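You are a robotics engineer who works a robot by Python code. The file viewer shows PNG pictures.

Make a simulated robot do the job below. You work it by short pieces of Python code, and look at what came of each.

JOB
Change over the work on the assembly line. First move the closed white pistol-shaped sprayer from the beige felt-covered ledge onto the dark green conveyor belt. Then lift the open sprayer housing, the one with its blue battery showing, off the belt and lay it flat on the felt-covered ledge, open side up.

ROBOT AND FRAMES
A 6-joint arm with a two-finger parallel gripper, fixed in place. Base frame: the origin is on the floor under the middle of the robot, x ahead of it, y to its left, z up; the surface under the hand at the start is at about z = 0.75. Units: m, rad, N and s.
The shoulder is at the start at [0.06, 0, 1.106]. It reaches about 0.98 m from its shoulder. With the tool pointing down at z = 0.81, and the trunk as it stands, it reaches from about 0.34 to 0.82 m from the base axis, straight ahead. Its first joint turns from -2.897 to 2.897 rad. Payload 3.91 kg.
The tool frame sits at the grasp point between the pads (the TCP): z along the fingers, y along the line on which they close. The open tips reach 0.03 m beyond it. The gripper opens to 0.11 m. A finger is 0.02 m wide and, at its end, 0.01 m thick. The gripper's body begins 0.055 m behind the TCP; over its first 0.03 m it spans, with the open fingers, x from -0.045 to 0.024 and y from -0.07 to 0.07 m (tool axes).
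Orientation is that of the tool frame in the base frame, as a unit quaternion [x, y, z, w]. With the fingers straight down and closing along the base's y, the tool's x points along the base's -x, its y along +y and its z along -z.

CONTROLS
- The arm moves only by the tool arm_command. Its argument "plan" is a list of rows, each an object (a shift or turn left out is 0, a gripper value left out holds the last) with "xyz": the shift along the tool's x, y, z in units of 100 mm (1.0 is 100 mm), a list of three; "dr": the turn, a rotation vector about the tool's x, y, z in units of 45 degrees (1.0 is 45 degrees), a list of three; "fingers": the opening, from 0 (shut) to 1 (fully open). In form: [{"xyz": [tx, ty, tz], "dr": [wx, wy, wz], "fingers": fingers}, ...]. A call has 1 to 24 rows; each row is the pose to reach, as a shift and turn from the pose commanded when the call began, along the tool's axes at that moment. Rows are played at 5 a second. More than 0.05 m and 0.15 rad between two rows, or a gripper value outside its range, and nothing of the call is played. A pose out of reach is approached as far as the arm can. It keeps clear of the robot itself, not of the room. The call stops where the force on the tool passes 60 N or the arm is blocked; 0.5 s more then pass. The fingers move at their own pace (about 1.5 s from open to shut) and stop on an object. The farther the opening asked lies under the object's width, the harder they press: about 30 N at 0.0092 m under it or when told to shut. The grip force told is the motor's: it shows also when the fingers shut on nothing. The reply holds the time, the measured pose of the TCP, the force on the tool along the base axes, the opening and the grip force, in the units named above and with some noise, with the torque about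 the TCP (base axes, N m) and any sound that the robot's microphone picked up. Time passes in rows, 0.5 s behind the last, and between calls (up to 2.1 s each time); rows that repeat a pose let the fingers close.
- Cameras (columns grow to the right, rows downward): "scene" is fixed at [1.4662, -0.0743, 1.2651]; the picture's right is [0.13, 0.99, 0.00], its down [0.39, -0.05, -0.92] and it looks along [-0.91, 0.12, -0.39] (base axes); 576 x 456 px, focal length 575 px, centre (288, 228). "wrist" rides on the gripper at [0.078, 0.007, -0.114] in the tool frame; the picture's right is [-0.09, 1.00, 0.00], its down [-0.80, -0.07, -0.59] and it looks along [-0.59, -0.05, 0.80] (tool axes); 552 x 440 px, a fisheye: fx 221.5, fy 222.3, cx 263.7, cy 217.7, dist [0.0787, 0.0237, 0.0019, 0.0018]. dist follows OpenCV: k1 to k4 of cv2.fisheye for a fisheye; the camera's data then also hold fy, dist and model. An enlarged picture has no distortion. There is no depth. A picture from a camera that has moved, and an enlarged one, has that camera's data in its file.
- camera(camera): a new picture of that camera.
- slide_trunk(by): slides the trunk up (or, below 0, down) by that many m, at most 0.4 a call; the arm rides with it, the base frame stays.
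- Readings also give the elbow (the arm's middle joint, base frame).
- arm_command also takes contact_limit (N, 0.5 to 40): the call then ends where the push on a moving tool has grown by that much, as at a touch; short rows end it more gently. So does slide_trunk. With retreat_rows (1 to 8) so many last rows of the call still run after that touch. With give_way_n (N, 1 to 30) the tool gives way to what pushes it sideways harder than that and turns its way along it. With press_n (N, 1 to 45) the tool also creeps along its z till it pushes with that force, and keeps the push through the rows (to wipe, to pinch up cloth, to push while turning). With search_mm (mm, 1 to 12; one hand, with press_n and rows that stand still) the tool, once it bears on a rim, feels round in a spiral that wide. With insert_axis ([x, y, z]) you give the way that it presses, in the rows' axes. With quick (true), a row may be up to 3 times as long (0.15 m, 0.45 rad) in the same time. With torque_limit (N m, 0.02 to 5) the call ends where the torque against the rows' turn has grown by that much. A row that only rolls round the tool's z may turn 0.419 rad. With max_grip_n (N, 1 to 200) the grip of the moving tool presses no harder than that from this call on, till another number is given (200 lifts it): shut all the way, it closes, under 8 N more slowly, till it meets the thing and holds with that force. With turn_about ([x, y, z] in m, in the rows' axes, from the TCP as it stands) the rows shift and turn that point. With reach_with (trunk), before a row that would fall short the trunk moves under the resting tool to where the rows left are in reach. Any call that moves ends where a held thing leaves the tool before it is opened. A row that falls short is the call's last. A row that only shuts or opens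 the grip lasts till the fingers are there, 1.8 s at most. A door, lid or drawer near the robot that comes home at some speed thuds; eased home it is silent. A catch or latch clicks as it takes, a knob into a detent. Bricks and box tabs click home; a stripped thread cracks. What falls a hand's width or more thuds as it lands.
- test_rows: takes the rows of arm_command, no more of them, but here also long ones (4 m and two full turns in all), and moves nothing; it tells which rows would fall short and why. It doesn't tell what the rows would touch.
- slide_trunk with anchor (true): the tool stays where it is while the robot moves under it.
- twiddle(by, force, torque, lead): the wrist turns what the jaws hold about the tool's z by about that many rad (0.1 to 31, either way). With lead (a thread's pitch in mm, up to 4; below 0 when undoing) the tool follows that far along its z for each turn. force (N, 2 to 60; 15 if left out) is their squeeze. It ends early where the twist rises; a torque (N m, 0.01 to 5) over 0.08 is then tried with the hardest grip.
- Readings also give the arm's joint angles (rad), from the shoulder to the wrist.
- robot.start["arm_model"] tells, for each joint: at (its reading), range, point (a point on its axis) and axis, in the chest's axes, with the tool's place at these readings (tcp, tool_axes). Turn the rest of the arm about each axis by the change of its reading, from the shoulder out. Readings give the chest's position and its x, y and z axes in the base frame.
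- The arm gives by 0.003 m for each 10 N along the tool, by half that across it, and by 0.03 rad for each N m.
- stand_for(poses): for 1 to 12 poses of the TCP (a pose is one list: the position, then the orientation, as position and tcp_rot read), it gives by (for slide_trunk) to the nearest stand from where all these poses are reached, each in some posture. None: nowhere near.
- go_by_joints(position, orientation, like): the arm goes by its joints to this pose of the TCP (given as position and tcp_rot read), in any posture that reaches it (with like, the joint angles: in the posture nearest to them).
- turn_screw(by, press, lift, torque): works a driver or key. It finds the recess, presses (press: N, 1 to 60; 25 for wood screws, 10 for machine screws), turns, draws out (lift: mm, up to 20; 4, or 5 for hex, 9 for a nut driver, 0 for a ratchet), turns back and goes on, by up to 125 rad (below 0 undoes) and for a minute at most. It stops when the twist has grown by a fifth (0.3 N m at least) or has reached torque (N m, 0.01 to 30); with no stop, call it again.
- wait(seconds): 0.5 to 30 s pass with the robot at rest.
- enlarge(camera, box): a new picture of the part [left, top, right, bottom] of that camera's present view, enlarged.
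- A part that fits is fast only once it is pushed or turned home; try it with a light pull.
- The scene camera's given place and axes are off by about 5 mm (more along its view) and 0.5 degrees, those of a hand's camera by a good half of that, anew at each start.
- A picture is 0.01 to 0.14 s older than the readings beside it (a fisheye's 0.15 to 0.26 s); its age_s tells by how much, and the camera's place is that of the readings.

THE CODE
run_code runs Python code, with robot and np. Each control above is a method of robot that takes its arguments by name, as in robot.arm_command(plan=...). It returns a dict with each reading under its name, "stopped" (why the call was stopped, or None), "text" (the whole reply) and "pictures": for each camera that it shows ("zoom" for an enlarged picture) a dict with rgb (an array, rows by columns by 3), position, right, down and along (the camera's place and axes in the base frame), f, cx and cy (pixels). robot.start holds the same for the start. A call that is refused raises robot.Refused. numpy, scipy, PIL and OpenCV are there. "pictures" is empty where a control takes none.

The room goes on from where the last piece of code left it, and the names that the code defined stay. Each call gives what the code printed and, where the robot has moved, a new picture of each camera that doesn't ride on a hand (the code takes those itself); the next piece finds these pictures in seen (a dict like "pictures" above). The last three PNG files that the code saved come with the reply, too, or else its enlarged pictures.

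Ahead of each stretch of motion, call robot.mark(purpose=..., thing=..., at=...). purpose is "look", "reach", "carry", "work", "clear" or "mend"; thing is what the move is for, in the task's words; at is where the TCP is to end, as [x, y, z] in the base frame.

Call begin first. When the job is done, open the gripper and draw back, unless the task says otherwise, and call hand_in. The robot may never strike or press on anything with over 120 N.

Request:
begin()

```text
The code runs in /workdir/runs/start0.
t: 0.0
position: [0.4566, 0.161, 1.0369]
tcp_rot: [0.0, 1.0, 0.0, -0.001]
contact_force: [-0.3, 0.3, 0.4]
wrist_torque: [-0.02, 0.04, 0.0]
width: 0.1099
finger_force: 0.0
joint angles: [-0.386, 0.271, 0.0, 2.1, 0.0, 0.771, 0.386]
elbow: [0.194, 0.0539, 1.4837]
trunk travel left (down, up): [-0.531, 0.079]
chest position: [-0.0001, 0.0, 1.107]
chest axes: [[1.0, -0.0002, -0.0001], [0.0002, 1.0, 0.0], [0.0001, 0.0, 1.0]]
at 0 s; pictures: scene
```

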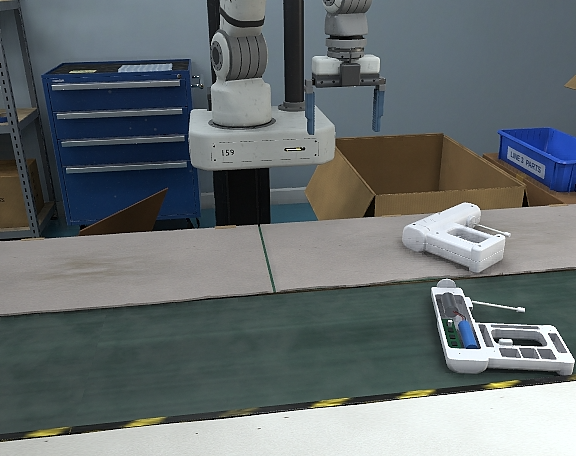

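```python
from PIL import Image
import json
print(robot.start.keys())
print(robot.start['arm_model'])
for k,v in robot.start['pictures'].items():
    print(k,{a:b for a,b in v.items() if a!='rgb'})
r=robot.camera(camera='wrist')
w0=r['pictures']['wrist']
print({a:b for a,b in w0.items() if a!='rgb'})
Image.fromarray(w0['rgb']).resize((1104,880),Image.LANCZOS).save('w0.png')
z1=robot.enlarge(camera='scene',box=[390,185,530,295])['pictures']['zoom']
z2=robot.enlarge(camera='scene',box=[416,265,576,392])['pictures']['zoom']
Image.fromarray(z1['rgb']).save('z1.png');Image.fromarray(z2['rgb']).save('z2.png')
print({a:b for a,b in z1.items() if a!='rgb'},z1['rgb'].shape)
```

```text
dict_keys(['stopped', 'text', 't', 'position', 'tcp_rot', 'contact_force', 'wrist_torque', 'width', 'finger_force', 'joint angles', 'elbow', 'trunk travel left (down, up)', 'chest position', 'chest axes', 'pictures', 'arm_model'])
{'at': [-0.38607, 0.27122, 0.0, 2.09876, 0.0, 0.77161, 0.38624], 'range': [[-2.86234, 2.86234], [-1.46608, 2.05949], [0.0, 0.0], [0.03491, 2.56563], [-2.86234, 2.86234], [-2.00713, 2.00713], [-3.00197, 3.00197]], 'point': [[0.0599, 0.0, -0.1598], [0.0599, 0.0, 0.0002], [0.0897, 0.0121, 0.1158], [0.1929, 0.054, 0.3754], [0.2945, 0.0953, 0.3169], [0.457, 0.1614, 0.1366], [0.457, 0.1614, 0.0666]], 'axis': [[0.0001, 0.0, -1.0], [-0.3765, 0.9264, 0.0], [0.0, 0.0, 0.0], [-0.3765, 0.9264, 0.0], [0.646, 0.2626, -0.7167], [-0.3766, 0.9264, 0.0], [0.0001, 0.0, -1.0]], 'slides': [False, False, False, False, False, False, False], 'tcp': [0.457, 0.1614, -0.0684], 'tool_axes': [[-1.0, 0.0002, -0.0001], [0.0002, 1.0, 0.0], [0.0001, 0.0, -1.0]]}
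scene {'position': array([ 1.4662, -0.0743,  1.2651]), 'right': array([0.1314, 0.9913, 0.    ]), 'down': array([ 0.3904, -0.0517, -0.9192]), 'along': array([-0.9112,  0.1207, -0.3938]), 'f': 575.2, 'cx': 288.0, 'cy': 228.0, 'age_s': 0.131}
wrist {'position': array([0.3797, 0.1706, 1.1506]), 'right': array([ 8.790e-02,  9.961e-01, -8.000e-04]), 'down': array([ 0.8002, -0.0702,  0.5956]), 'along': array([ 0.5933, -0.053 , -0.8033]), 'f': 221.5, 'cx': 263.7, 'cy': 217.7, 'fy': 222.3, 'dist': array([0.0787, 0.0237, 0.0019, 0.0018]), 'model': 'fisheye', 'age_s': 0.203}
{'position': array([0.3797, 0.1706, 1.1506]), 'right': array([ 8.790e-02,  9.961e-01, -8.000e-04]), 'down': array([ 0.8002, -0.0702,  0.5956]), 'along': array([ 0.5933, -0.053 , -0.8033]), 'f': 221.5, 'cx': 263.7, 'cy': 217.7, 'fy': 222.3, 'dist': array([0.0787, 0.0237, 0.0019, 0.0018]), 'model': 'fisheye', 'age_s': 0.203}
{'position': array([ 1.4662, -0.0743,  1.2651]), 'right': array([0.1314, 0.9913, 0.    ]), 'down': array([ 0.3904, -0.0517, -0.9192]), 'along': array([-0.9112,  0.1207, -0.3938]), 'f': 2366.6, 'cx': -419.7, 'cy': 178.6, 'age_s': 0.131} (456, 576, 3)
at 0 s; pictures: w0.png, z1.png, z2.png
```

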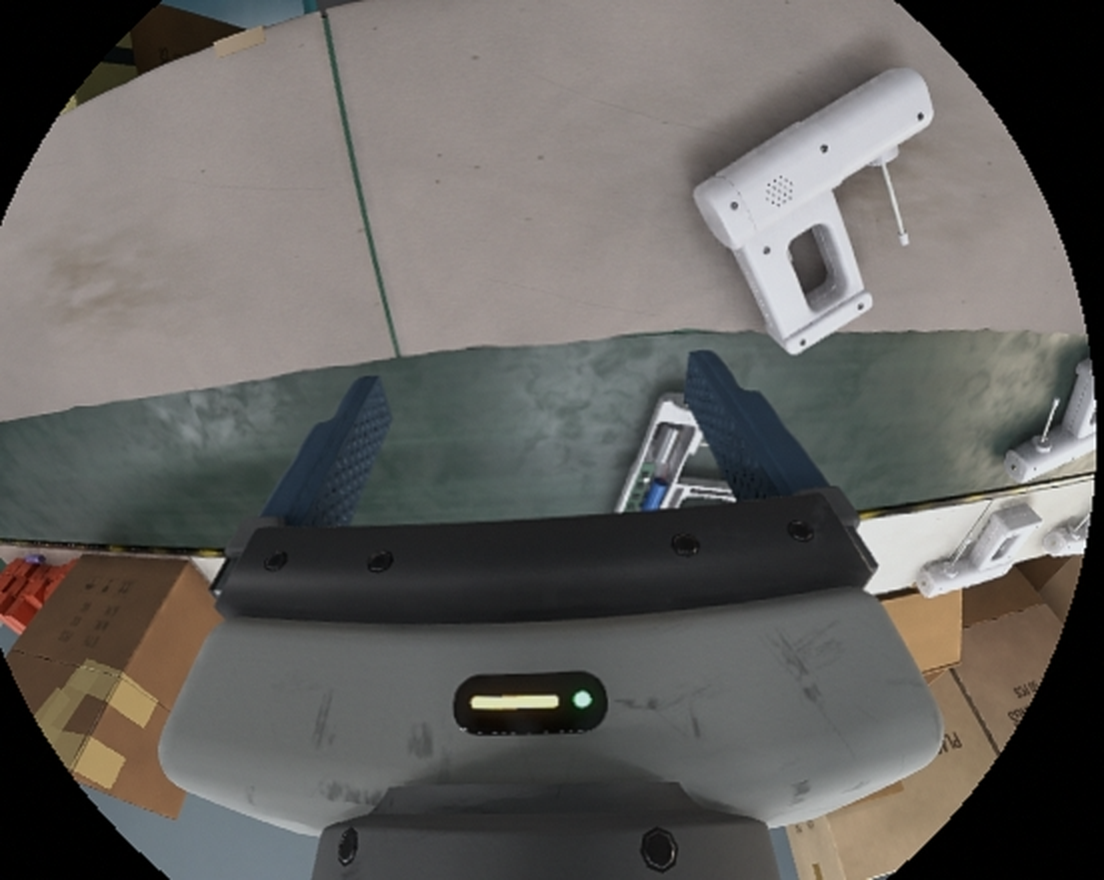

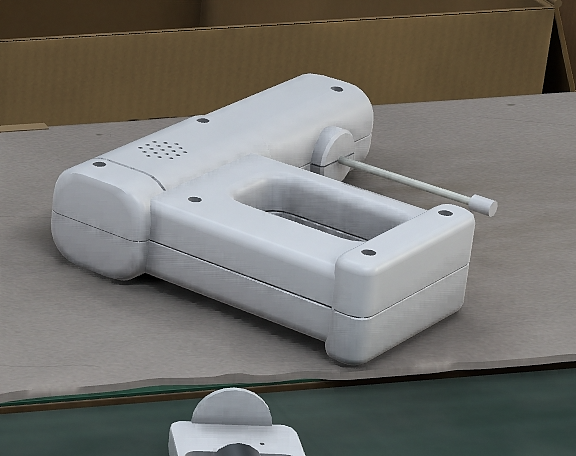

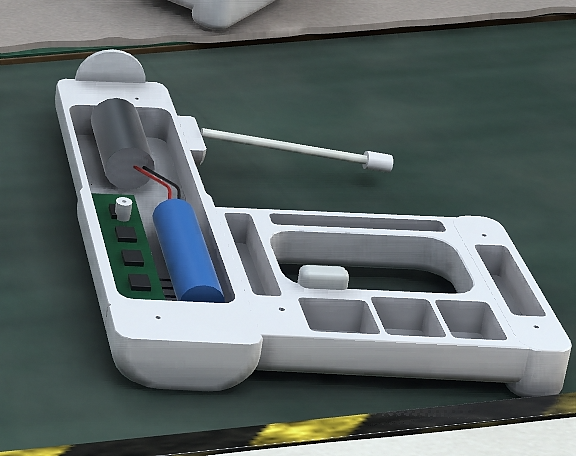

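```python
wz1=robot.enlarge(camera='wrist',box=[325,20,495,190])['pictures']['zoom']
Image.fromarray(wz1['rgb']).resize((wz1['rgb'].shape[1]*2,wz1['rgb'].shape[0]*2),Image.LANCZOS).save('wz1.png')
print({a:b for a,b in wz1.items() if a!='rgb'},wz1['rgb'].shape)
wz2=robot.enlarge(camera='wrist',box=[290,175,390,265])['pictures']['zoom']
Image.fromarray(wz2['rgb']).resize((wz2['rgb'].shape[1]*2,wz2['rgb'].shape[0]*2),Image.LANCZOS).save('wz2.png')
print({a:b for a,b in wz2.items() if a!='rgb'},wz2['rgb'].shape)
Image.fromarray(z1['rgb']).resize((1152,912),Image.LANCZOS).save('z1.png')
```

```text
{'position': array([0.3797, 0.1706, 1.1506]), 'right': array([ 8.790e-02,  9.961e-01, -8.000e-04]), 'down': array([ 0.8002, -0.0702,  0.5956]), 'along': array([ 0.5933, -0.053 , -0.8033]), 'f': 273.7, 'cx': -35.1, 'cy': 586.8, 'age_s': 0.203} (552, 552, 3)
{'position': array([0.3797, 0.1706, 1.1506]), 'right': array([ 8.790e-02,  9.961e-01, -8.000e-04]), 'down': array([ 0.8002, -0.0702,  0.5956]), 'along': array([ 0.5933, -0.053 , -0.8033]), 'f': 1083.8, 'cx': -129.2, 'cy': 263.3, 'age_s': 0.203} (552, 552, 3)
at 0 s; pictures: wz1.png, wz2.png, z1.png
```

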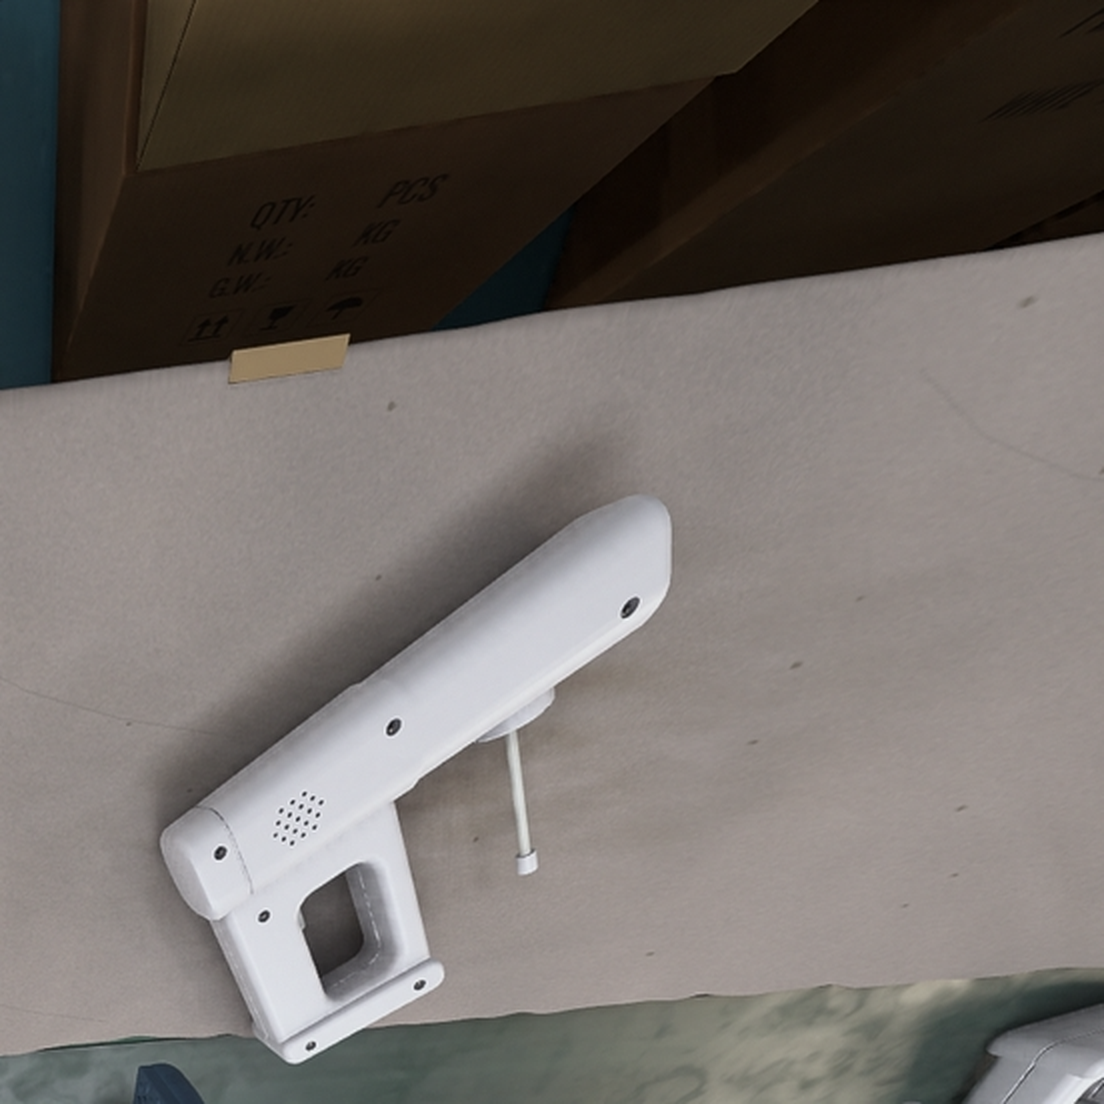

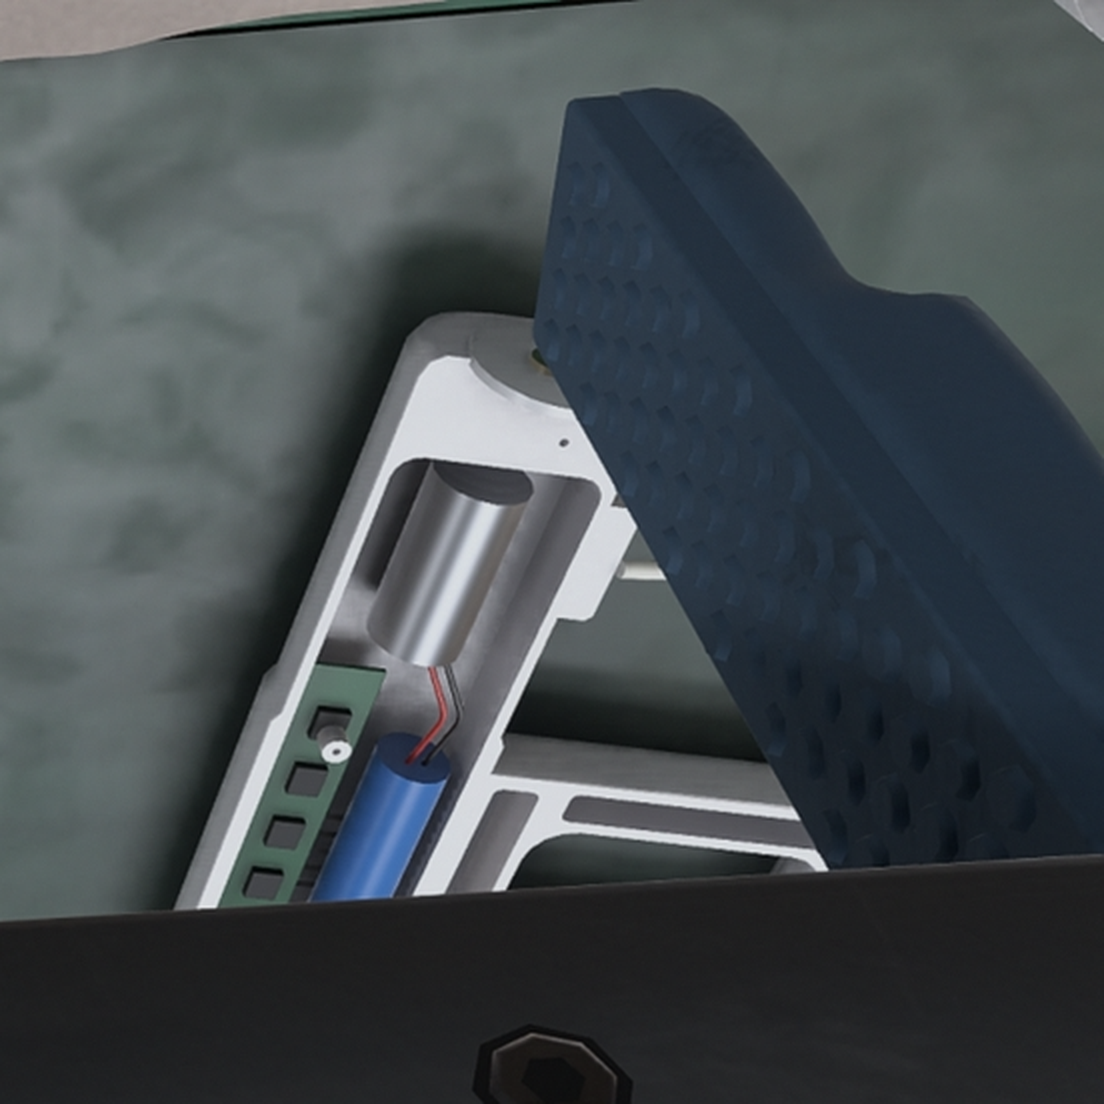

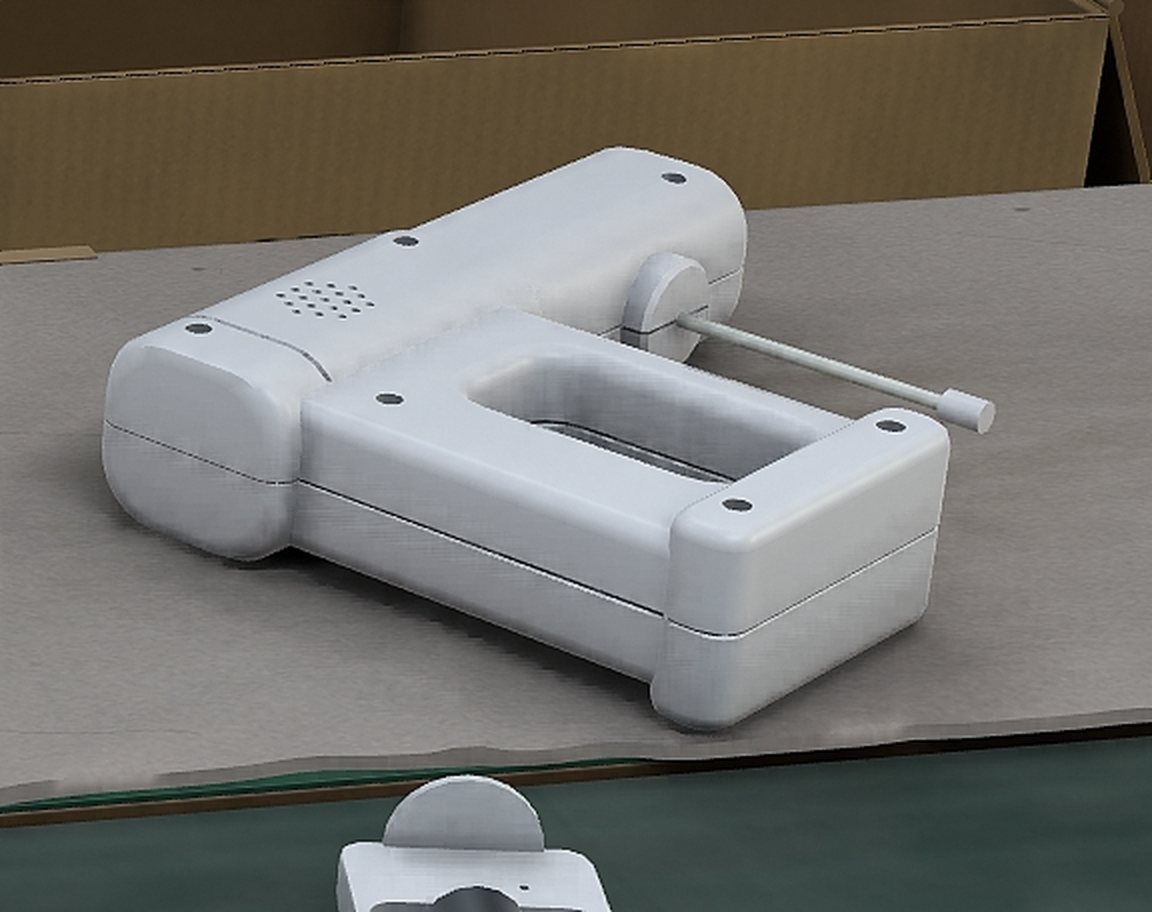

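```python
import cv2
from scipy.spatial.transform import Rotation as R
def ray(p,u,v):
    if p.get('model')=='fisheye':
        K=np.array([[p['f'],0,p['cx']],[0,p['fy'],p['cy']],[0,0,1.]])
        x,y=cv2.fisheye.undistortPoints(np.array([[[u,v]]],float),K,np.array(p['dist'],float))[0,0]
    else:
        x=(u-p['cx'])/p['f'];y=(v-p['cy'])/p['f']
    d=x*np.array(p['right'])+y*np.array(p['down'])+np.array(p['along'])
    return np.array(p['position']),d/np.linalg.norm(d)
def tri(*rs):
    A=np.zeros((3,3));b=np.zeros(3)
    for o,d in rs:
        M=np.eye(3)-np.outer(d,d);A+=M;b+=M@o
    x=np.linalg.solve(A,b)
    return x,[np.linalg.norm(np.cross(x-o,d)) for o,d in rs]
def onz(p,u,v,z):
    o,d=ray(p,u,v);return o+d*(z-o[2])/d[2]
def proj(p,X):
    X=np.atleast_2d(X)-np.array(p['position'])
    c=np.stack([X@np.array(p['right']),X@np.array(p['down']),X@np.array(p['along'])],1)
    if p.get('model')=='fisheye':
        r=np.hypot(c[:,0],c[:,1]);th=np.arctan2(r,c[:,2]);k=p['dist']
        td=th*(1+k[0]*th**2+k[1]*th**4+k[2]*th**6+k[3]*th**8)
        return np.stack([p['cx']+p['f']*td*c[:,0]/r,p['cy']+p['fy']*td*c[:,1]/r],1)
    return np.stack([p['cx']+p['f']*c[:,0]/c[:,2],p['cy']+p['f']*c[:,1]/c[:,2]],1)
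np.set_printoptions(precision=4,suppress=True)
pairs={'rear':((198,328),(220,853)),'mid':((405,241),(393,727)),'front':((673,178),(630,608)),'h1':((389,399),(264,917)),'f1':((737,504),(310,1046)),'f2':((890,426),(419,986)),'tube':((985,415),(528,872))}
S={}
for k,(a,b) in pairs.items():
    x,e=tri(ray(z1,a[0]/2,a[1]/2),ray(wz1,b[0]/2,b[1]/2));S[k]=x;print(k,x,np.array(e))
for k,(a,b) in {'hole':((137,98.5),(564,442)),'knob':((124,201),(337,751)),'wire':((170,199),(410,762))}.items():
    x,e=tri(ray(z2,*a),ray(wz2,b[0]/2,b[1]/2));print(k,x,np.array(e))
sc=robot.start['pictures']['scene']
print('tape near',tri(ray(sc,274,292),ray(w0,398/2,356/2)))
print('tape far',tri(ray(sc,259,225),ray(w0,324/2,14/2)))
print('spot',tri(ray(z1,197/2,269/2),ray(wz1,391/2,406/2)))
print('spot',tri(ray(z1,1022/2,209/2),ray(wz1,1027/2,302/2)))
print('tape corner',tri(ray(z1,97/2,257/2),ray(wz1,346/2,366/2)))
```

```text
rear [0.4301 0.3223 0.8108] [0.0005 0.0005]
mid [0.3836 0.3931 0.8116] [0.0001 0.0001]
front [0.3508 0.4798 0.8119] [0.0004 0.0004]
h1 [0.4664 0.3579 0.8052] [0.0002 0.0002]
f1 [0.5483 0.4072 0.8115] [0.0007 0.0007]
f2 [0.5135 0.4607 0.8122] [0.0008 0.0008]
tube [0.4595 0.5158 0.7881] [0.0009 0.0009]
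hole [0.6497 0.3195 0.776 ] [0.0004 0.0004]
knob [0.7341 0.2789 0.7754] [0.0004 0.0004]
wire [0.7382 0.2968 0.777 ] [0.0015 0.0015]
tape near (array([0.5635, 0.0207, 0.7506]), [np.float64(0.0008941945331529058), np.float64(0.0008941945331528766)])
tape far (array([0.254 , 0.0206, 0.7517]), [np.float64(0.001502765757320868), np.float64(0.0015027657573208626)])
spot (array([0.2711, 0.3812, 0.7593]), [np.float64(0.0005272824846371984), np.float64(0.0005272824846368691)])
spot (array([0.2676, 0.6287, 0.762 ]), [np.float64(0.001676253426230008), np.float64(0.0016762534262303615)])
tape corner (array([0.2587, 0.3567, 0.7597]), [np.float64(0.0014448724005675193), np.float64(0.0014448724005676587)])
at 0 s; pictures: none, as the robot has not moved
```

```python
def ortho(p,z,xr,yr,res=0.0004,grid=0.02,name=None,marks=()):
    xs=np.arange(xr[0],xr[1],res);ys=np.arange(yr[0],yr[1],res)
    Y,X=np.meshgrid(ys,xs)
    P=np.stack([X.ravel(),Y.ravel(),np.full(X.size,z)],1)
    uv=proj(p,P).reshape(X.shape+(2,)).astype(np.float32)
    im=cv2.remap(p['rgb'],uv[...,0],uv[...,1],cv2.INTER_CUBIC).copy()
    ov=im.copy()
    for x in np.arange(np.ceil(xr[0]/grid)*grid,xr[1],grid):
        r=int(round((x-xr[0])/res));cv2.line(ov,(0,r),(im.shape[1],r),(255,255,0),1)
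    for y in np.arange(np.ceil(yr[0]/grid)*grid,yr[1],grid):
        c=int(round((y-yr[0])/res));cv2.line(ov,(c,0),(c,im.shape[0]),(255,255,0),1)
    im=cv2.addWeighted(im,0.75,ov,0.25,0)
    for x in np.arange(np.ceil(xr[0]/grid)*grid,xr[1],grid):
        r=int(round((x-xr[0])/res));cv2.putText(im,'%.2f'%x,(0,r),0,0.4,(255,255,0),1)
    for y in np.arange(np.ceil(yr[0]/grid)*grid,yr[1],grid):
        c=int(round((y-yr[0])/res));cv2.putText(im,'%.2f'%y,(c,12),0,0.4,(255,255,0),1)
    for m in marks:
        cv2.circle(im,(int(round((m[1]-yr[0])/res)),int(round((m[0]-xr[0])/res))),3,(255,0,0),-1)
    if name: Image.fromarray(im).save(name)
    return im
ortho(wz1,0.805,(0.28,0.62),(0.24,0.58),name='o1.png');
ortho(z2,0.776,(0.58,0.92),(0.2,0.54),name='o2.png');
ortho(sc,0.748,(0.2,1.05),(-0.45,0.7),res=0.001,grid=0.05,name='o3.png');
```

```text
at 0 s; pictures: o1.png, o2.png, o3.png
```

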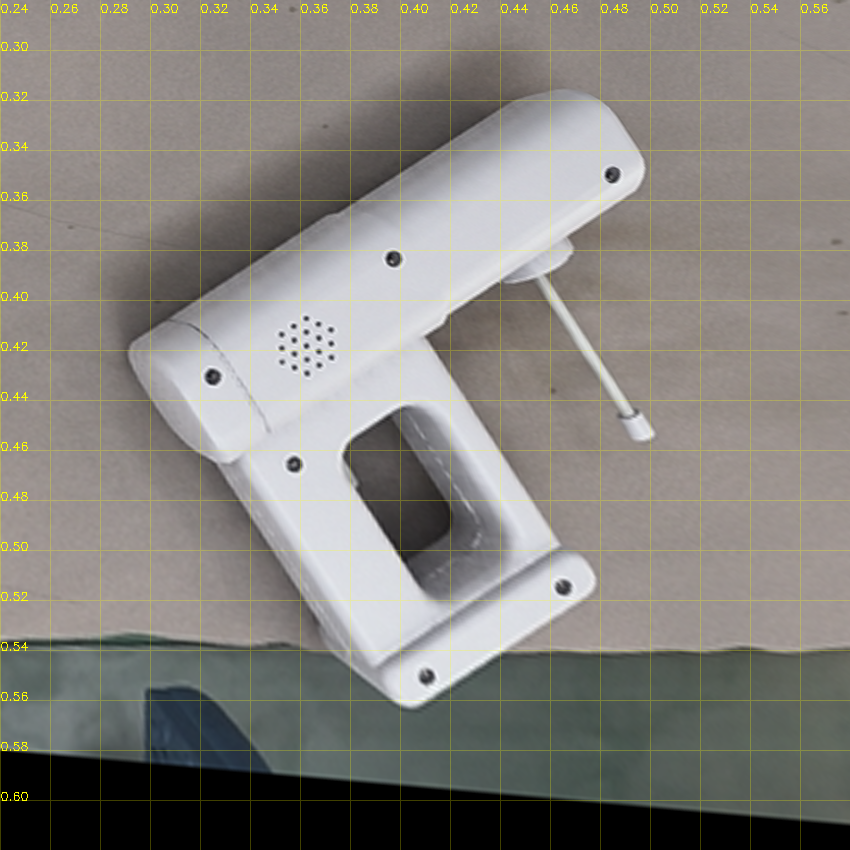

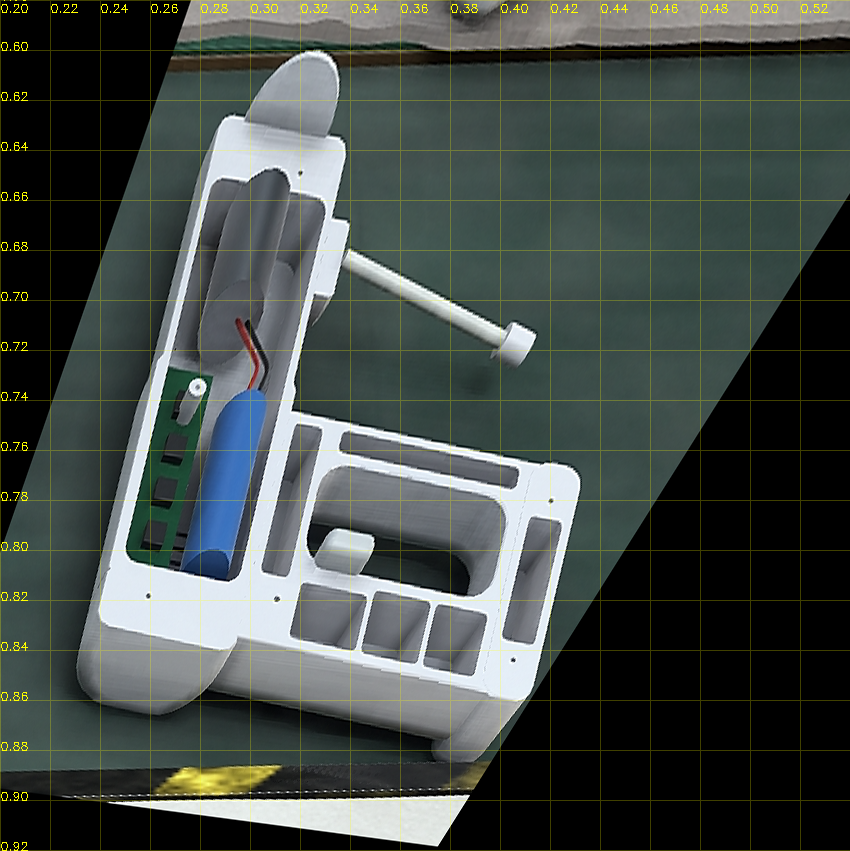

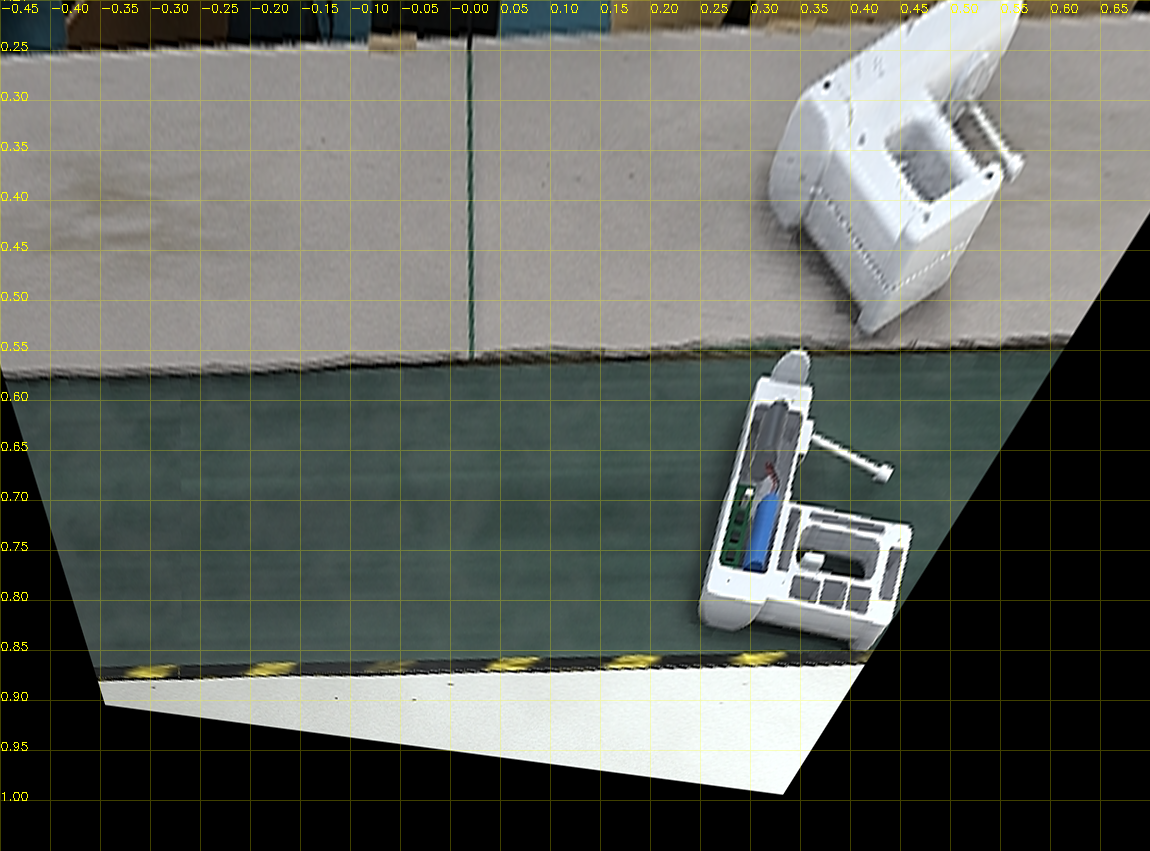

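```python
H={'rear':(0.8185,0.259),'front':(0.649,0.320),'h1':(0.8197,0.3107),'f1':(0.844,0.4053),'f2':(0.780,0.4204)}
A=np.array([H[k] for k in H]);B=np.array([onz(wz1,pairs[k][1][0]/2,pairs[k][1][1]/2,0.805 if k!='h1' else 0.799)[:2] for k in H])
def simfit(A,B):
    a=A[:,0]+1j*A[:,1];b=B[:,0]+1j*B[:,1]
    m=np.vdot(a-a.mean(),b-b.mean())/np.vdot(a-a.mean(),a-a.mean())
    f=lambda p:(lambda c:np.array([c.real,c.imag]))(m*(p[0]+1j*p[1]-a.mean())+b.mean())
    return f,abs(m),np.degrees(np.angle(m)),np.abs(m*(a-a.mean())+b.mean()-b)
f,s,ang,res=simfit(A,B);print(s,ang,res,f((0.713,0.296)))
def Ryaw(deg): return R.from_euler('z',deg,degrees=True)*R.from_quat([0,1,0,0])
cmd={'p':np.array(robot.start['position'],float),'R':R.from_quat(robot.start['tcp_rot'])}
def rows_from(poses,fingers=None):
    out=[]
    for i,(p,Rr) in enumerate(poses):
        row={'xyz':(cmd['R'].inv().apply(np.array(p)-cmd['p'])/0.1).tolist(),'dr':((cmd['R'].inv()*Rr).as_rotvec()/(np.pi/4)).tolist()}
        if fingers is not None: row['fingers']=float(fingers if np.isscalar(fingers) else fingers[i])
        out.append(row)
    return out
from math import comb
def path(ctrl,R1,n,rs=(0,1)):
    C=np.array([cmd['p']]+[np.array(c,float) for c in ctrl]);m=len(C)-1
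    t=np.linspace(0,1,400);P=sum(comb(m,i)*((1-t)**(m-i)*t**i)[:,None]*C[i] for i in range(m+1))
    L=np.r_[0,np.cumsum(np.linalg.norm(np.diff(P,axis=0),axis=1))];L/=max(L[-1],1e-9)
    u=(np.arange(n)+.5)/n;v=np.minimum(1,np.minimum(u,1-u)/0.25);v=np.sin(v*np.pi/2);s=np.cumsum(v)/v.sum()
    rv=(cmd['R'].inv()*R1).as_rotvec()
    return [(np.array([np.interp(a,L,P[:,k]) for k in range(3)]),cmd['R']*R.from_rotvec(rv*np.clip((a-rs[0])/(rs[1]-rs[0]),0,1))) for a in s]
def steps(poses):
    ps=[(cmd['p'],cmd['R'])]+poses
    return max(np.linalg.norm(b[0]-a[0]) for a,b in zip(ps,ps[1:])),max((a[1].inv()*b[1]).magnitude() for a,b in zip(ps,ps[1:]))
def play(poses,fingers=None,**kw):
    r=robot.arm_command(plan=rows_from(poses,fingers),**kw)
    if r['stopped']:
        cmd['p']=np.array(r['position'],float);cmd['R']=R.from_quat(r['tcp_rot'])
    else:
        cmd['p'],cmd['R']=np.array(poses[-1][0],float),poses[-1][1]
    print(r['text']);return r
for p,y in [((0.38,0.425,0.87),-58),((0.38,0.425,0.785),-58),((0.705,0,0.87),0),((0.705,0,0.775),0),((0.713,0.296,0.86),-12),((0.713,0.296,0.775),-12),((0.4,0.25,0.785),0)]:
    print(p,robot.stand_for(poses=[list(p)+Ryaw(y).as_quat().tolist()])['text'])
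pa=path([(0.40,0.36,1.02),(0.38,0.425,0.96),(0.38,0.425,0.875)],Ryaw(-58),12,rs=(0,0.95))
print(steps(pa),robot.test_rows(plan=rows_from(pa))['text'])
```

```text
0.9987075228995314 -44.094917176262975 [0.0011 0.0015 0.001  0.0008 0.0011] [0.3809 0.4242]
(0.38, 0.425, 0.87) by: 0.0
(0.38, 0.425, 0.785) by: 0.0
(0.705, 0, 0.87) by: 0.0
(0.705, 0, 0.775) by: -0.1
(0.713, 0.296, 0.86) by: 0.0
(0.713, 0.296, 0.775) by: -0.1
(0.4, 0.25, 0.785) by: 0.0
(np.float64(0.03569244975024709), 0.10802954063889324) every row is in reach
at 0 s; pictures: scene
```

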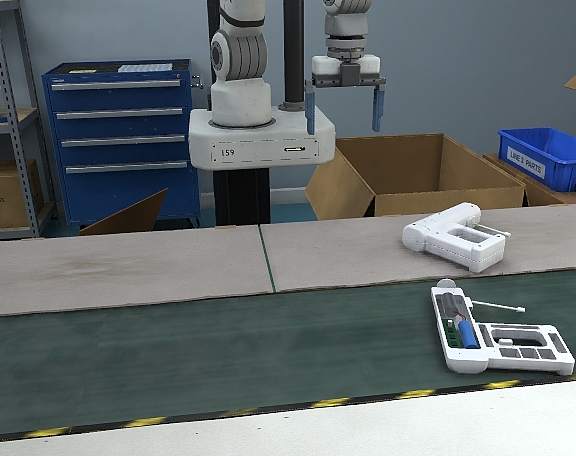

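```python
for p,y in [((0.38,0.425,0.783),-58),((0.38,0.425,0.775),-58),((0.705,0,0.785),0),((0.705,0,0.775),0),((0.705,0,0.765),0),((0.713,0.296,0.785),-14),((0.713,0.296,0.775),-14),((0.713,0.296,0.765),-14),((0.4,0.25,0.775),0)]:
    print(p,robot.stand_for(poses=[list(p)+Ryaw(y).as_quat().tolist()])['text'],robot.test_rows(plan=rows_from([(p,Ryaw(y))]))['text'])
```

```text
(0.38, 0.425, 0.783) by: 0.0 every row is in reach
(0.38, 0.425, 0.775) by: 0.0 every row is in reach
(0.705, 0, 0.785) by: -0.1 every row is in reach
(0.705, 0, 0.775) by: -0.1 every row is in reach
(0.705, 0, 0.765) by: -0.1 every row is in reach
(0.713, 0.296, 0.785) by: -0.1 every row is in reach
(0.713, 0.296, 0.775) by: -0.1 every row is in reach
(0.713, 0.296, 0.765) by: -0.1 every row is in reach
(0.4, 0.25, 0.775) by: 0.0 every row is in reach
at 0 s; pictures: scene
```

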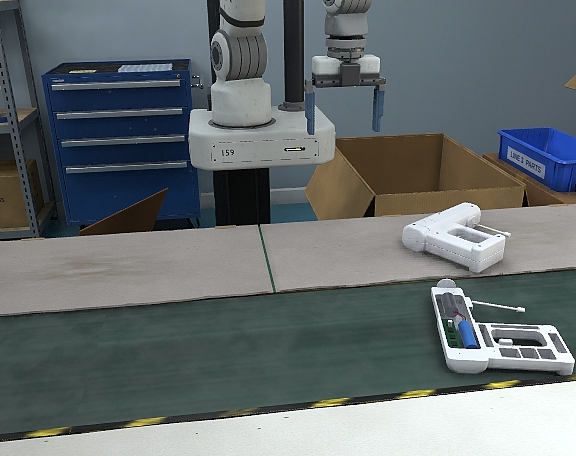

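```python
robot.mark(purpose='reach',thing='closed white sprayer',at=[0.381,0.424,0.785])
pa=path([(0.40,0.36,1.02),(0.381,0.424,0.96),(0.381,0.424,0.875)],Ryaw(-58),12,rs=(0,0.95))
r=play(pa,np.linspace(1,0.8,12))
w1=robot.camera(camera='wrist')['pictures']['wrist']
def up(p,name,k=2): Image.fromarray(p['rgb']).resize((p['rgb'].shape[1]*k,p['rgb'].shape[0]*k),Image.LANCZOS).save(name)
up(w1,'w1.png')
wz3=robot.enlarge(camera='wrist',box=[170,30,430,270])['pictures']['zoom'];up(wz3,'wz3.png')
```

```text
t: 3.0
position: [0.3817, 0.4232, 0.8736]
tcp_rot: [0.484, 0.875, -0.001, 0.002]
contact_force: [0.2, 0.6, 0.3]
wrist_torque: [0.0, -0.01, 0.03]
width: 0.0874
finger_force: 0.0
joint angles: [-0.922, 0.756, 0.0, 1.819, -0.009, 0.571, 1.937]
elbow: [0.243, 0.239, 1.3715]
joints allow a turn about the tool's z of: [1.047, -4.887]
trunk travel left (down, up): [-0.531, 0.079]
chest position: [-0.0001, 0.0, 1.107]
chest axes: [[1.0, -0.0002, -0.0001], [0.0002, 1.0, -0.0001], [0.0001, 0.0001, 1.0]]
at 3 s; pictures: scene, w1.png, wz3.png
```

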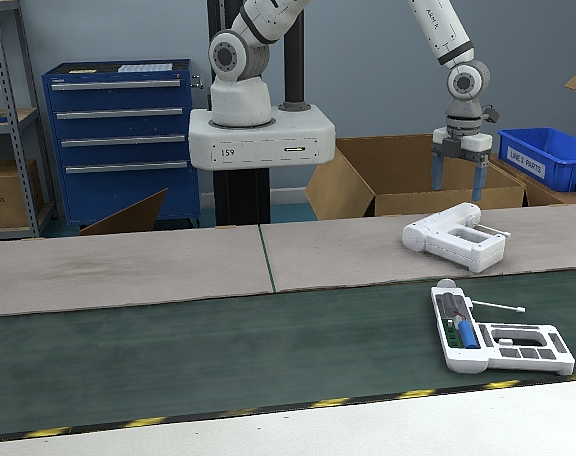

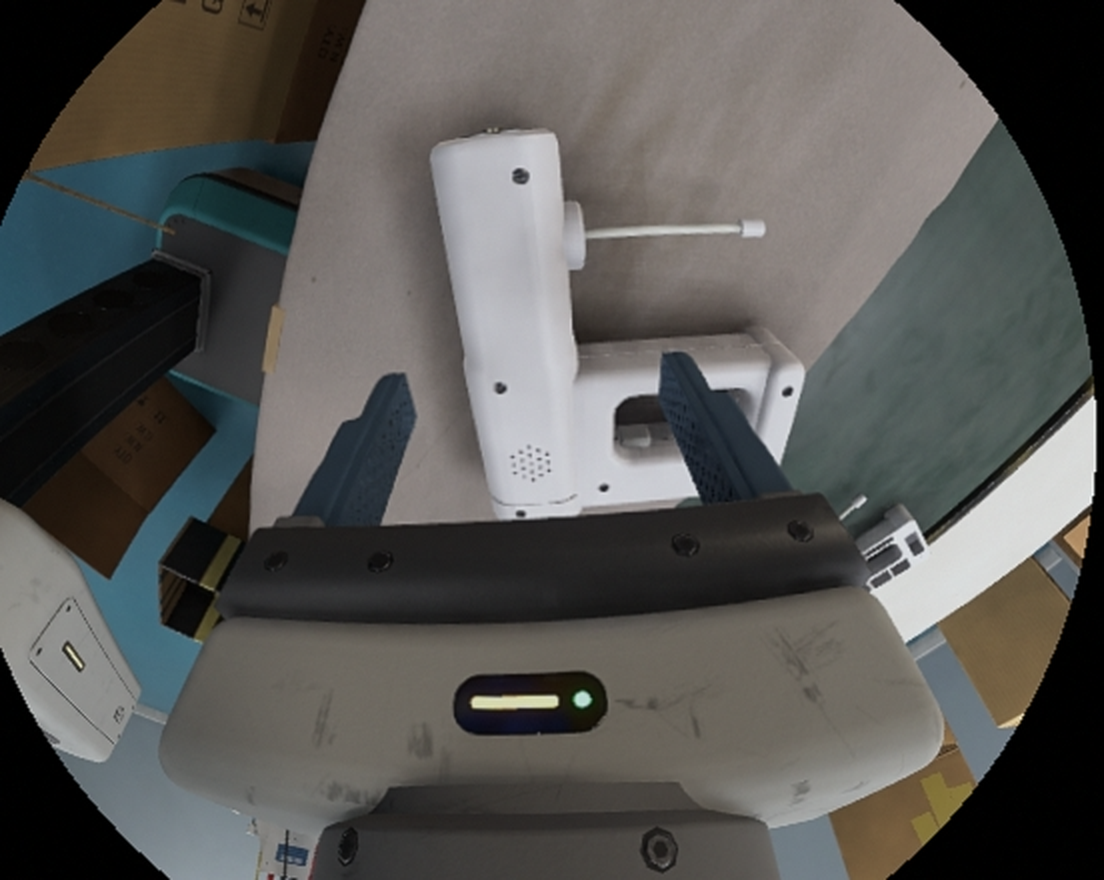

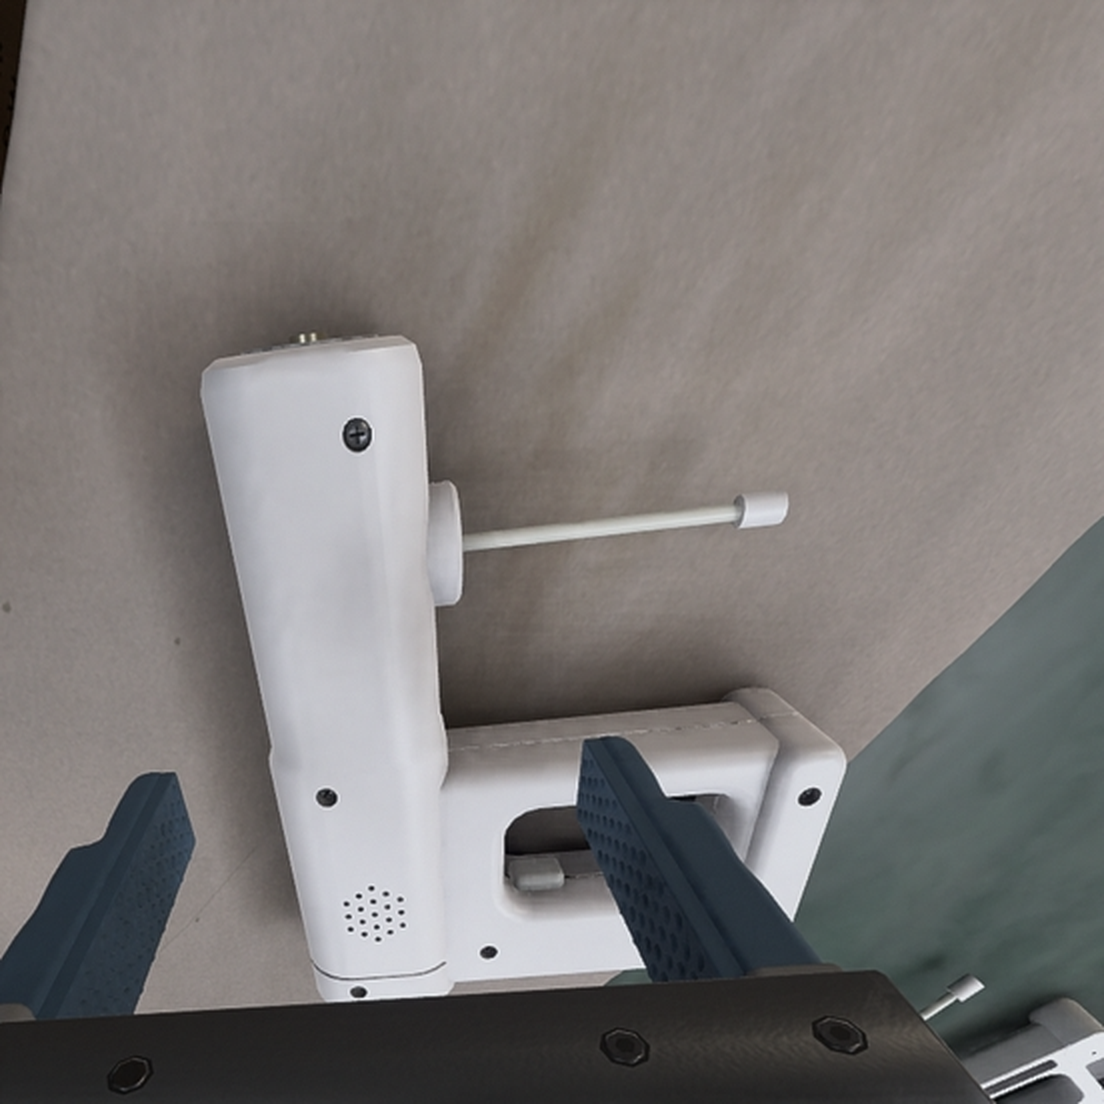

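```python
p3={'rear':(359,991),'mid':(326,797),'front':(357,435),'h1':(488,952),'f2':(810,796),'tube':(788,507)}
for k,c in p3.items():
    b=pairs[k][1]
    x,e=tri(ray(wz3,c[0]/2,c[1]/2),ray(wz1,b[0]/2,b[1]/2));print(k,x,np.array(e),S[k])
print('spot',tri(ray(wz3,7/2,607/2),ray(wz1,391/2,406/2)))
print('spot2',tri(ray(wz3,177/2,641/2),ray(wz1,378/2,577/2)))
def fmarks(p,yaw,w):
    Rr=Ryaw(yaw);return [np.array(p)]+[np.array(p)+Rr.apply([a,s*(w/2+b),0]) for a in(-.01,.01) for s in(-1,1) for b in(0,.012)]
ortho(wz3,0.785,(0.28,0.58),(0.27,0.57),name='o1.png',marks=fmarks((0.381,0.424,0.785),-58,0.0874));
```

```text
rear [0.4302 0.3237 0.8086] [0.0003 0.0003] [0.4301 0.3223 0.8108]
mid [0.3834 0.3948 0.8092] [0.0002 0.0002] [0.3836 0.3931 0.8116]
front [0.3504 0.4816 0.8093] [0.0002 0.0002] [0.3508 0.4798 0.8119]
h1 [0.4662 0.3588 0.8033] [0.0007 0.0007] [0.4664 0.3579 0.8052]
f2 [0.5137 0.4617 0.8092] [0.0007 0.0007] [0.5135 0.4607 0.8122]
tube [0.4598 0.5175 0.7848] [0.0002 0.0002] [0.4595 0.5158 0.7881]
spot (array([0.2706, 0.3831, 0.7569]), [np.float64(0.0001699467060193441), np.float64(0.00016994670601932357)])
spot2 (array([0.3237, 0.3978, 0.7571]), [np.float64(3.449721373229157e-06), np.float64(3.4497213732502704e-06)])
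at 3 s; pictures: o1.png
```

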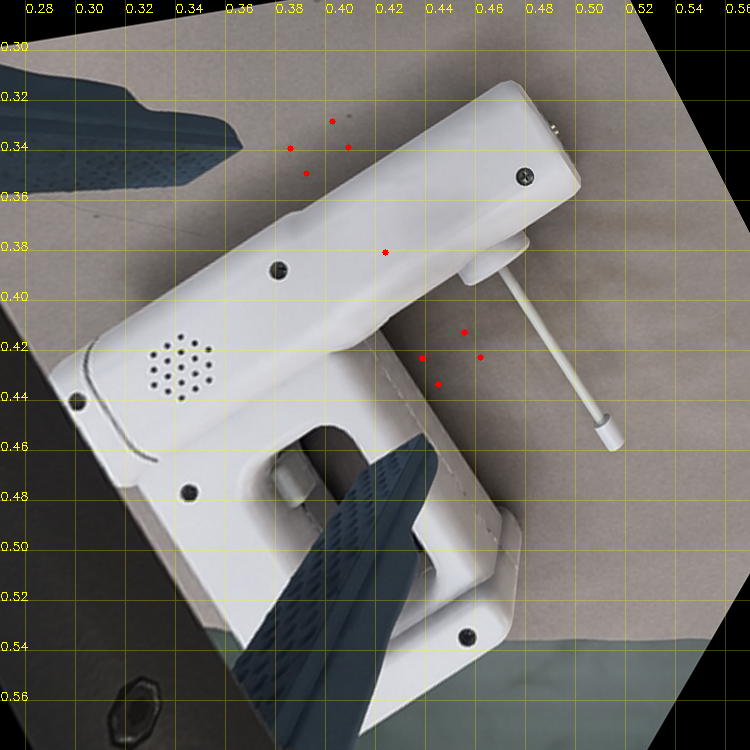

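```python
g1=np.array([0.378,0.4245,0.793])
robot.mark(purpose='reach',thing='closed white sprayer',at=g1.tolist())
pa=path([(0.378,0.4245,0.85),g1],Ryaw(-57.7),6)
r=play(pa,0.8)
if not r['stopped'] and abs(r['contact_force'][2])<4:
    r=play([(g1,cmd['R'])],0.0)
w2=robot.camera(camera='wrist')['pictures']['wrist'];up(w2,'w2.png')
```

```text
t: 4.7
position: [0.3798, 0.4259, 0.7934]
tcp_rot: [0.483, 0.875, -0.002, 0.002]
contact_force: [-0.1, 0.6, 0.4]
wrist_torque: [0.0, -0.04, -0.01]
width: 0.0874
finger_force: 0.1
joint angles: [-0.929, 0.922, 0.0, 1.782, -0.01, 0.442, 1.948]
elbow: [0.2634, 0.2727, 1.3155]
joints allow a turn about the tool's z of: [1.047, -4.887]
trunk travel left (down, up): [-0.531, 0.079]
chest position: [-0.0002, 0.0, 1.107]
chest axes: [[1.0, -0.0002, 0.0], [0.0002, 1.0, -0.0001], [0.0, 0.0001, 1.0]]
t: 6.0
position: [0.3802, 0.426, 0.7934]
tcp_rot: [0.482, 0.876, -0.001, 0.001]
contact_force: [0.3, -0.7, 2.3]
mean force: [-0.88, -0.19, 0.78]
wrist_torque: [-0.14, 0.14, -0.04]
width: 0.0538
finger_force: 29.3
joint angles: [-0.927, 0.922, 0.0, 1.78, -0.007, 0.442, 1.939]
elbow: [0.2634, 0.2727, 1.3155]
joints allow a turn about the tool's z of: [1.047, -4.887]
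trunk travel left (down, up): [-0.531, 0.079]
chest position: [-0.0001, 0.0, 1.107]
chest axes: [[1.0, -0.0002, -0.0001], [0.0002, 1.0, 0.0], [0.0001, 0.0, 1.0]]
at 6 s; pictures: scene, w2.png
```

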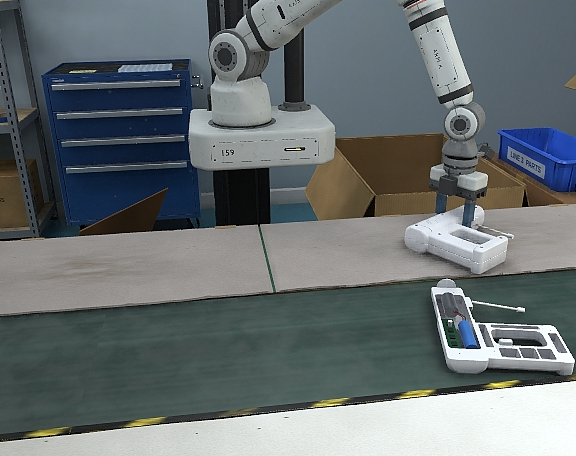

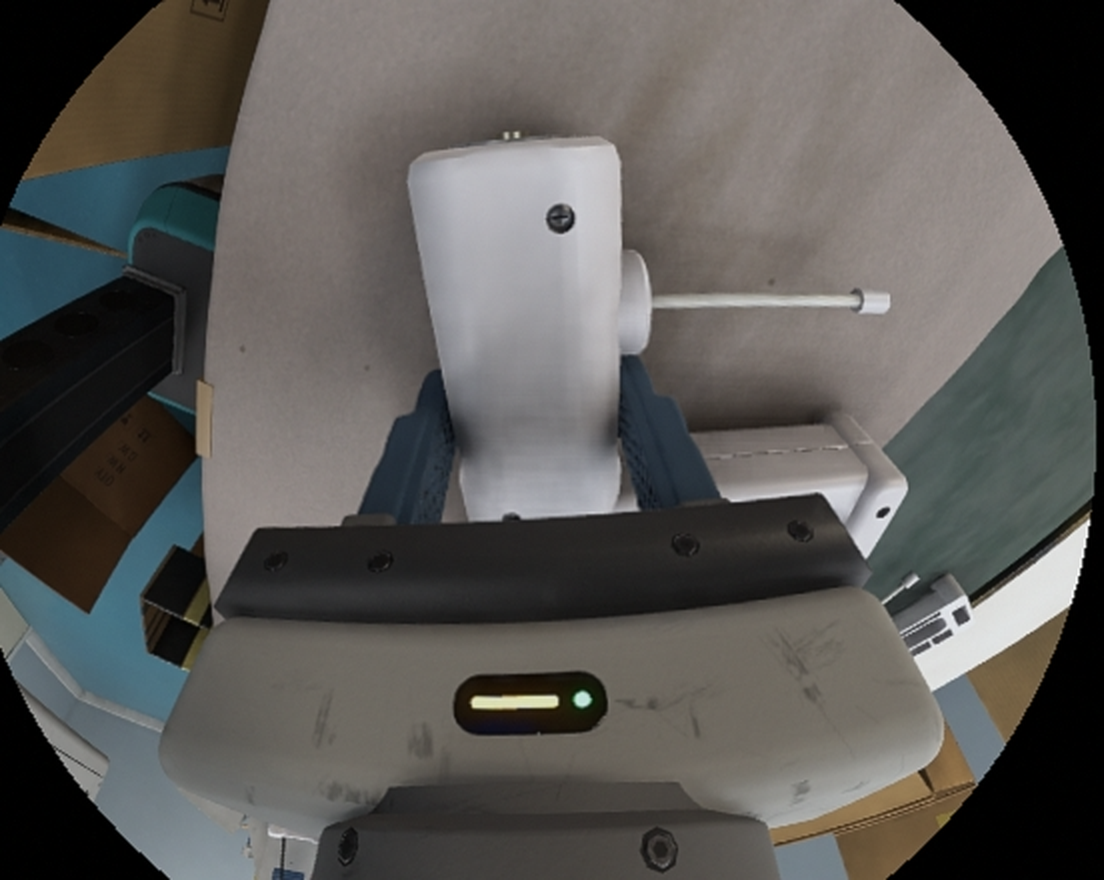

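```python
d1=np.array([0.693,-0.03,0.783])
robot.mark(purpose='carry',thing='closed white sprayer',at=d1.tolist())
pa=path([(0.378,0.4245,0.92),(0.378,0.4245,0.97),(0.62,0.05,0.93),(0.693,-0.03,0.93),(0.693,-0.03,0.812)],Ryaw(0),22,rs=(0.12,0.88))
print(steps(pa));
t=robot.test_rows(plan=rows_from(pa))['text'];print(t)
if 'every row' in t and steps(pa)[0]<0.05:
    r=play(pa)
    w3=robot.camera(camera='wrist')['pictures']['wrist'];up(w3,'w3.png')
    z3=robot.enlarge(camera='scene',box=[170,240,370,400])['pictures']['zoom'];up(z3,'z3.png')
```

```text
(np.float64(0.03845067244923457), 0.0735062012285185)
every row is in reach
t: 10.3
position: [0.672, -0.005, 0.8808]
tcp_rot: [0.003, 1.0, 0.001, 0.0]
contact_force: [1.3, 0.4, -0.2]
wrist_torque: [0.01, 0.0, -0.03]
width: 0.0005
finger_force: 0.0
joint angles: [0.009, 0.88, 0.0, 1.511, 0.003, 0.749, -0.003]
elbow: [0.3939, -0.0018, 1.33]
joints allow a turn about the tool's z of: [2.967, -2.967]
trunk travel left (down, up): [-0.531, 0.079]
chest position: [0.0004, -0.0001, 1.1069]
chest axes: [[1.0, -0.0001, -0.0006], [0.0001, 1.0, 0.0], [0.0006, 0.0, 1.0]]
heard: thud
stopped in row 19: the held thing left the tool; the commanded pose is now the measured one
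at 10 s; pictures: scene, w3.png, z3.png
```

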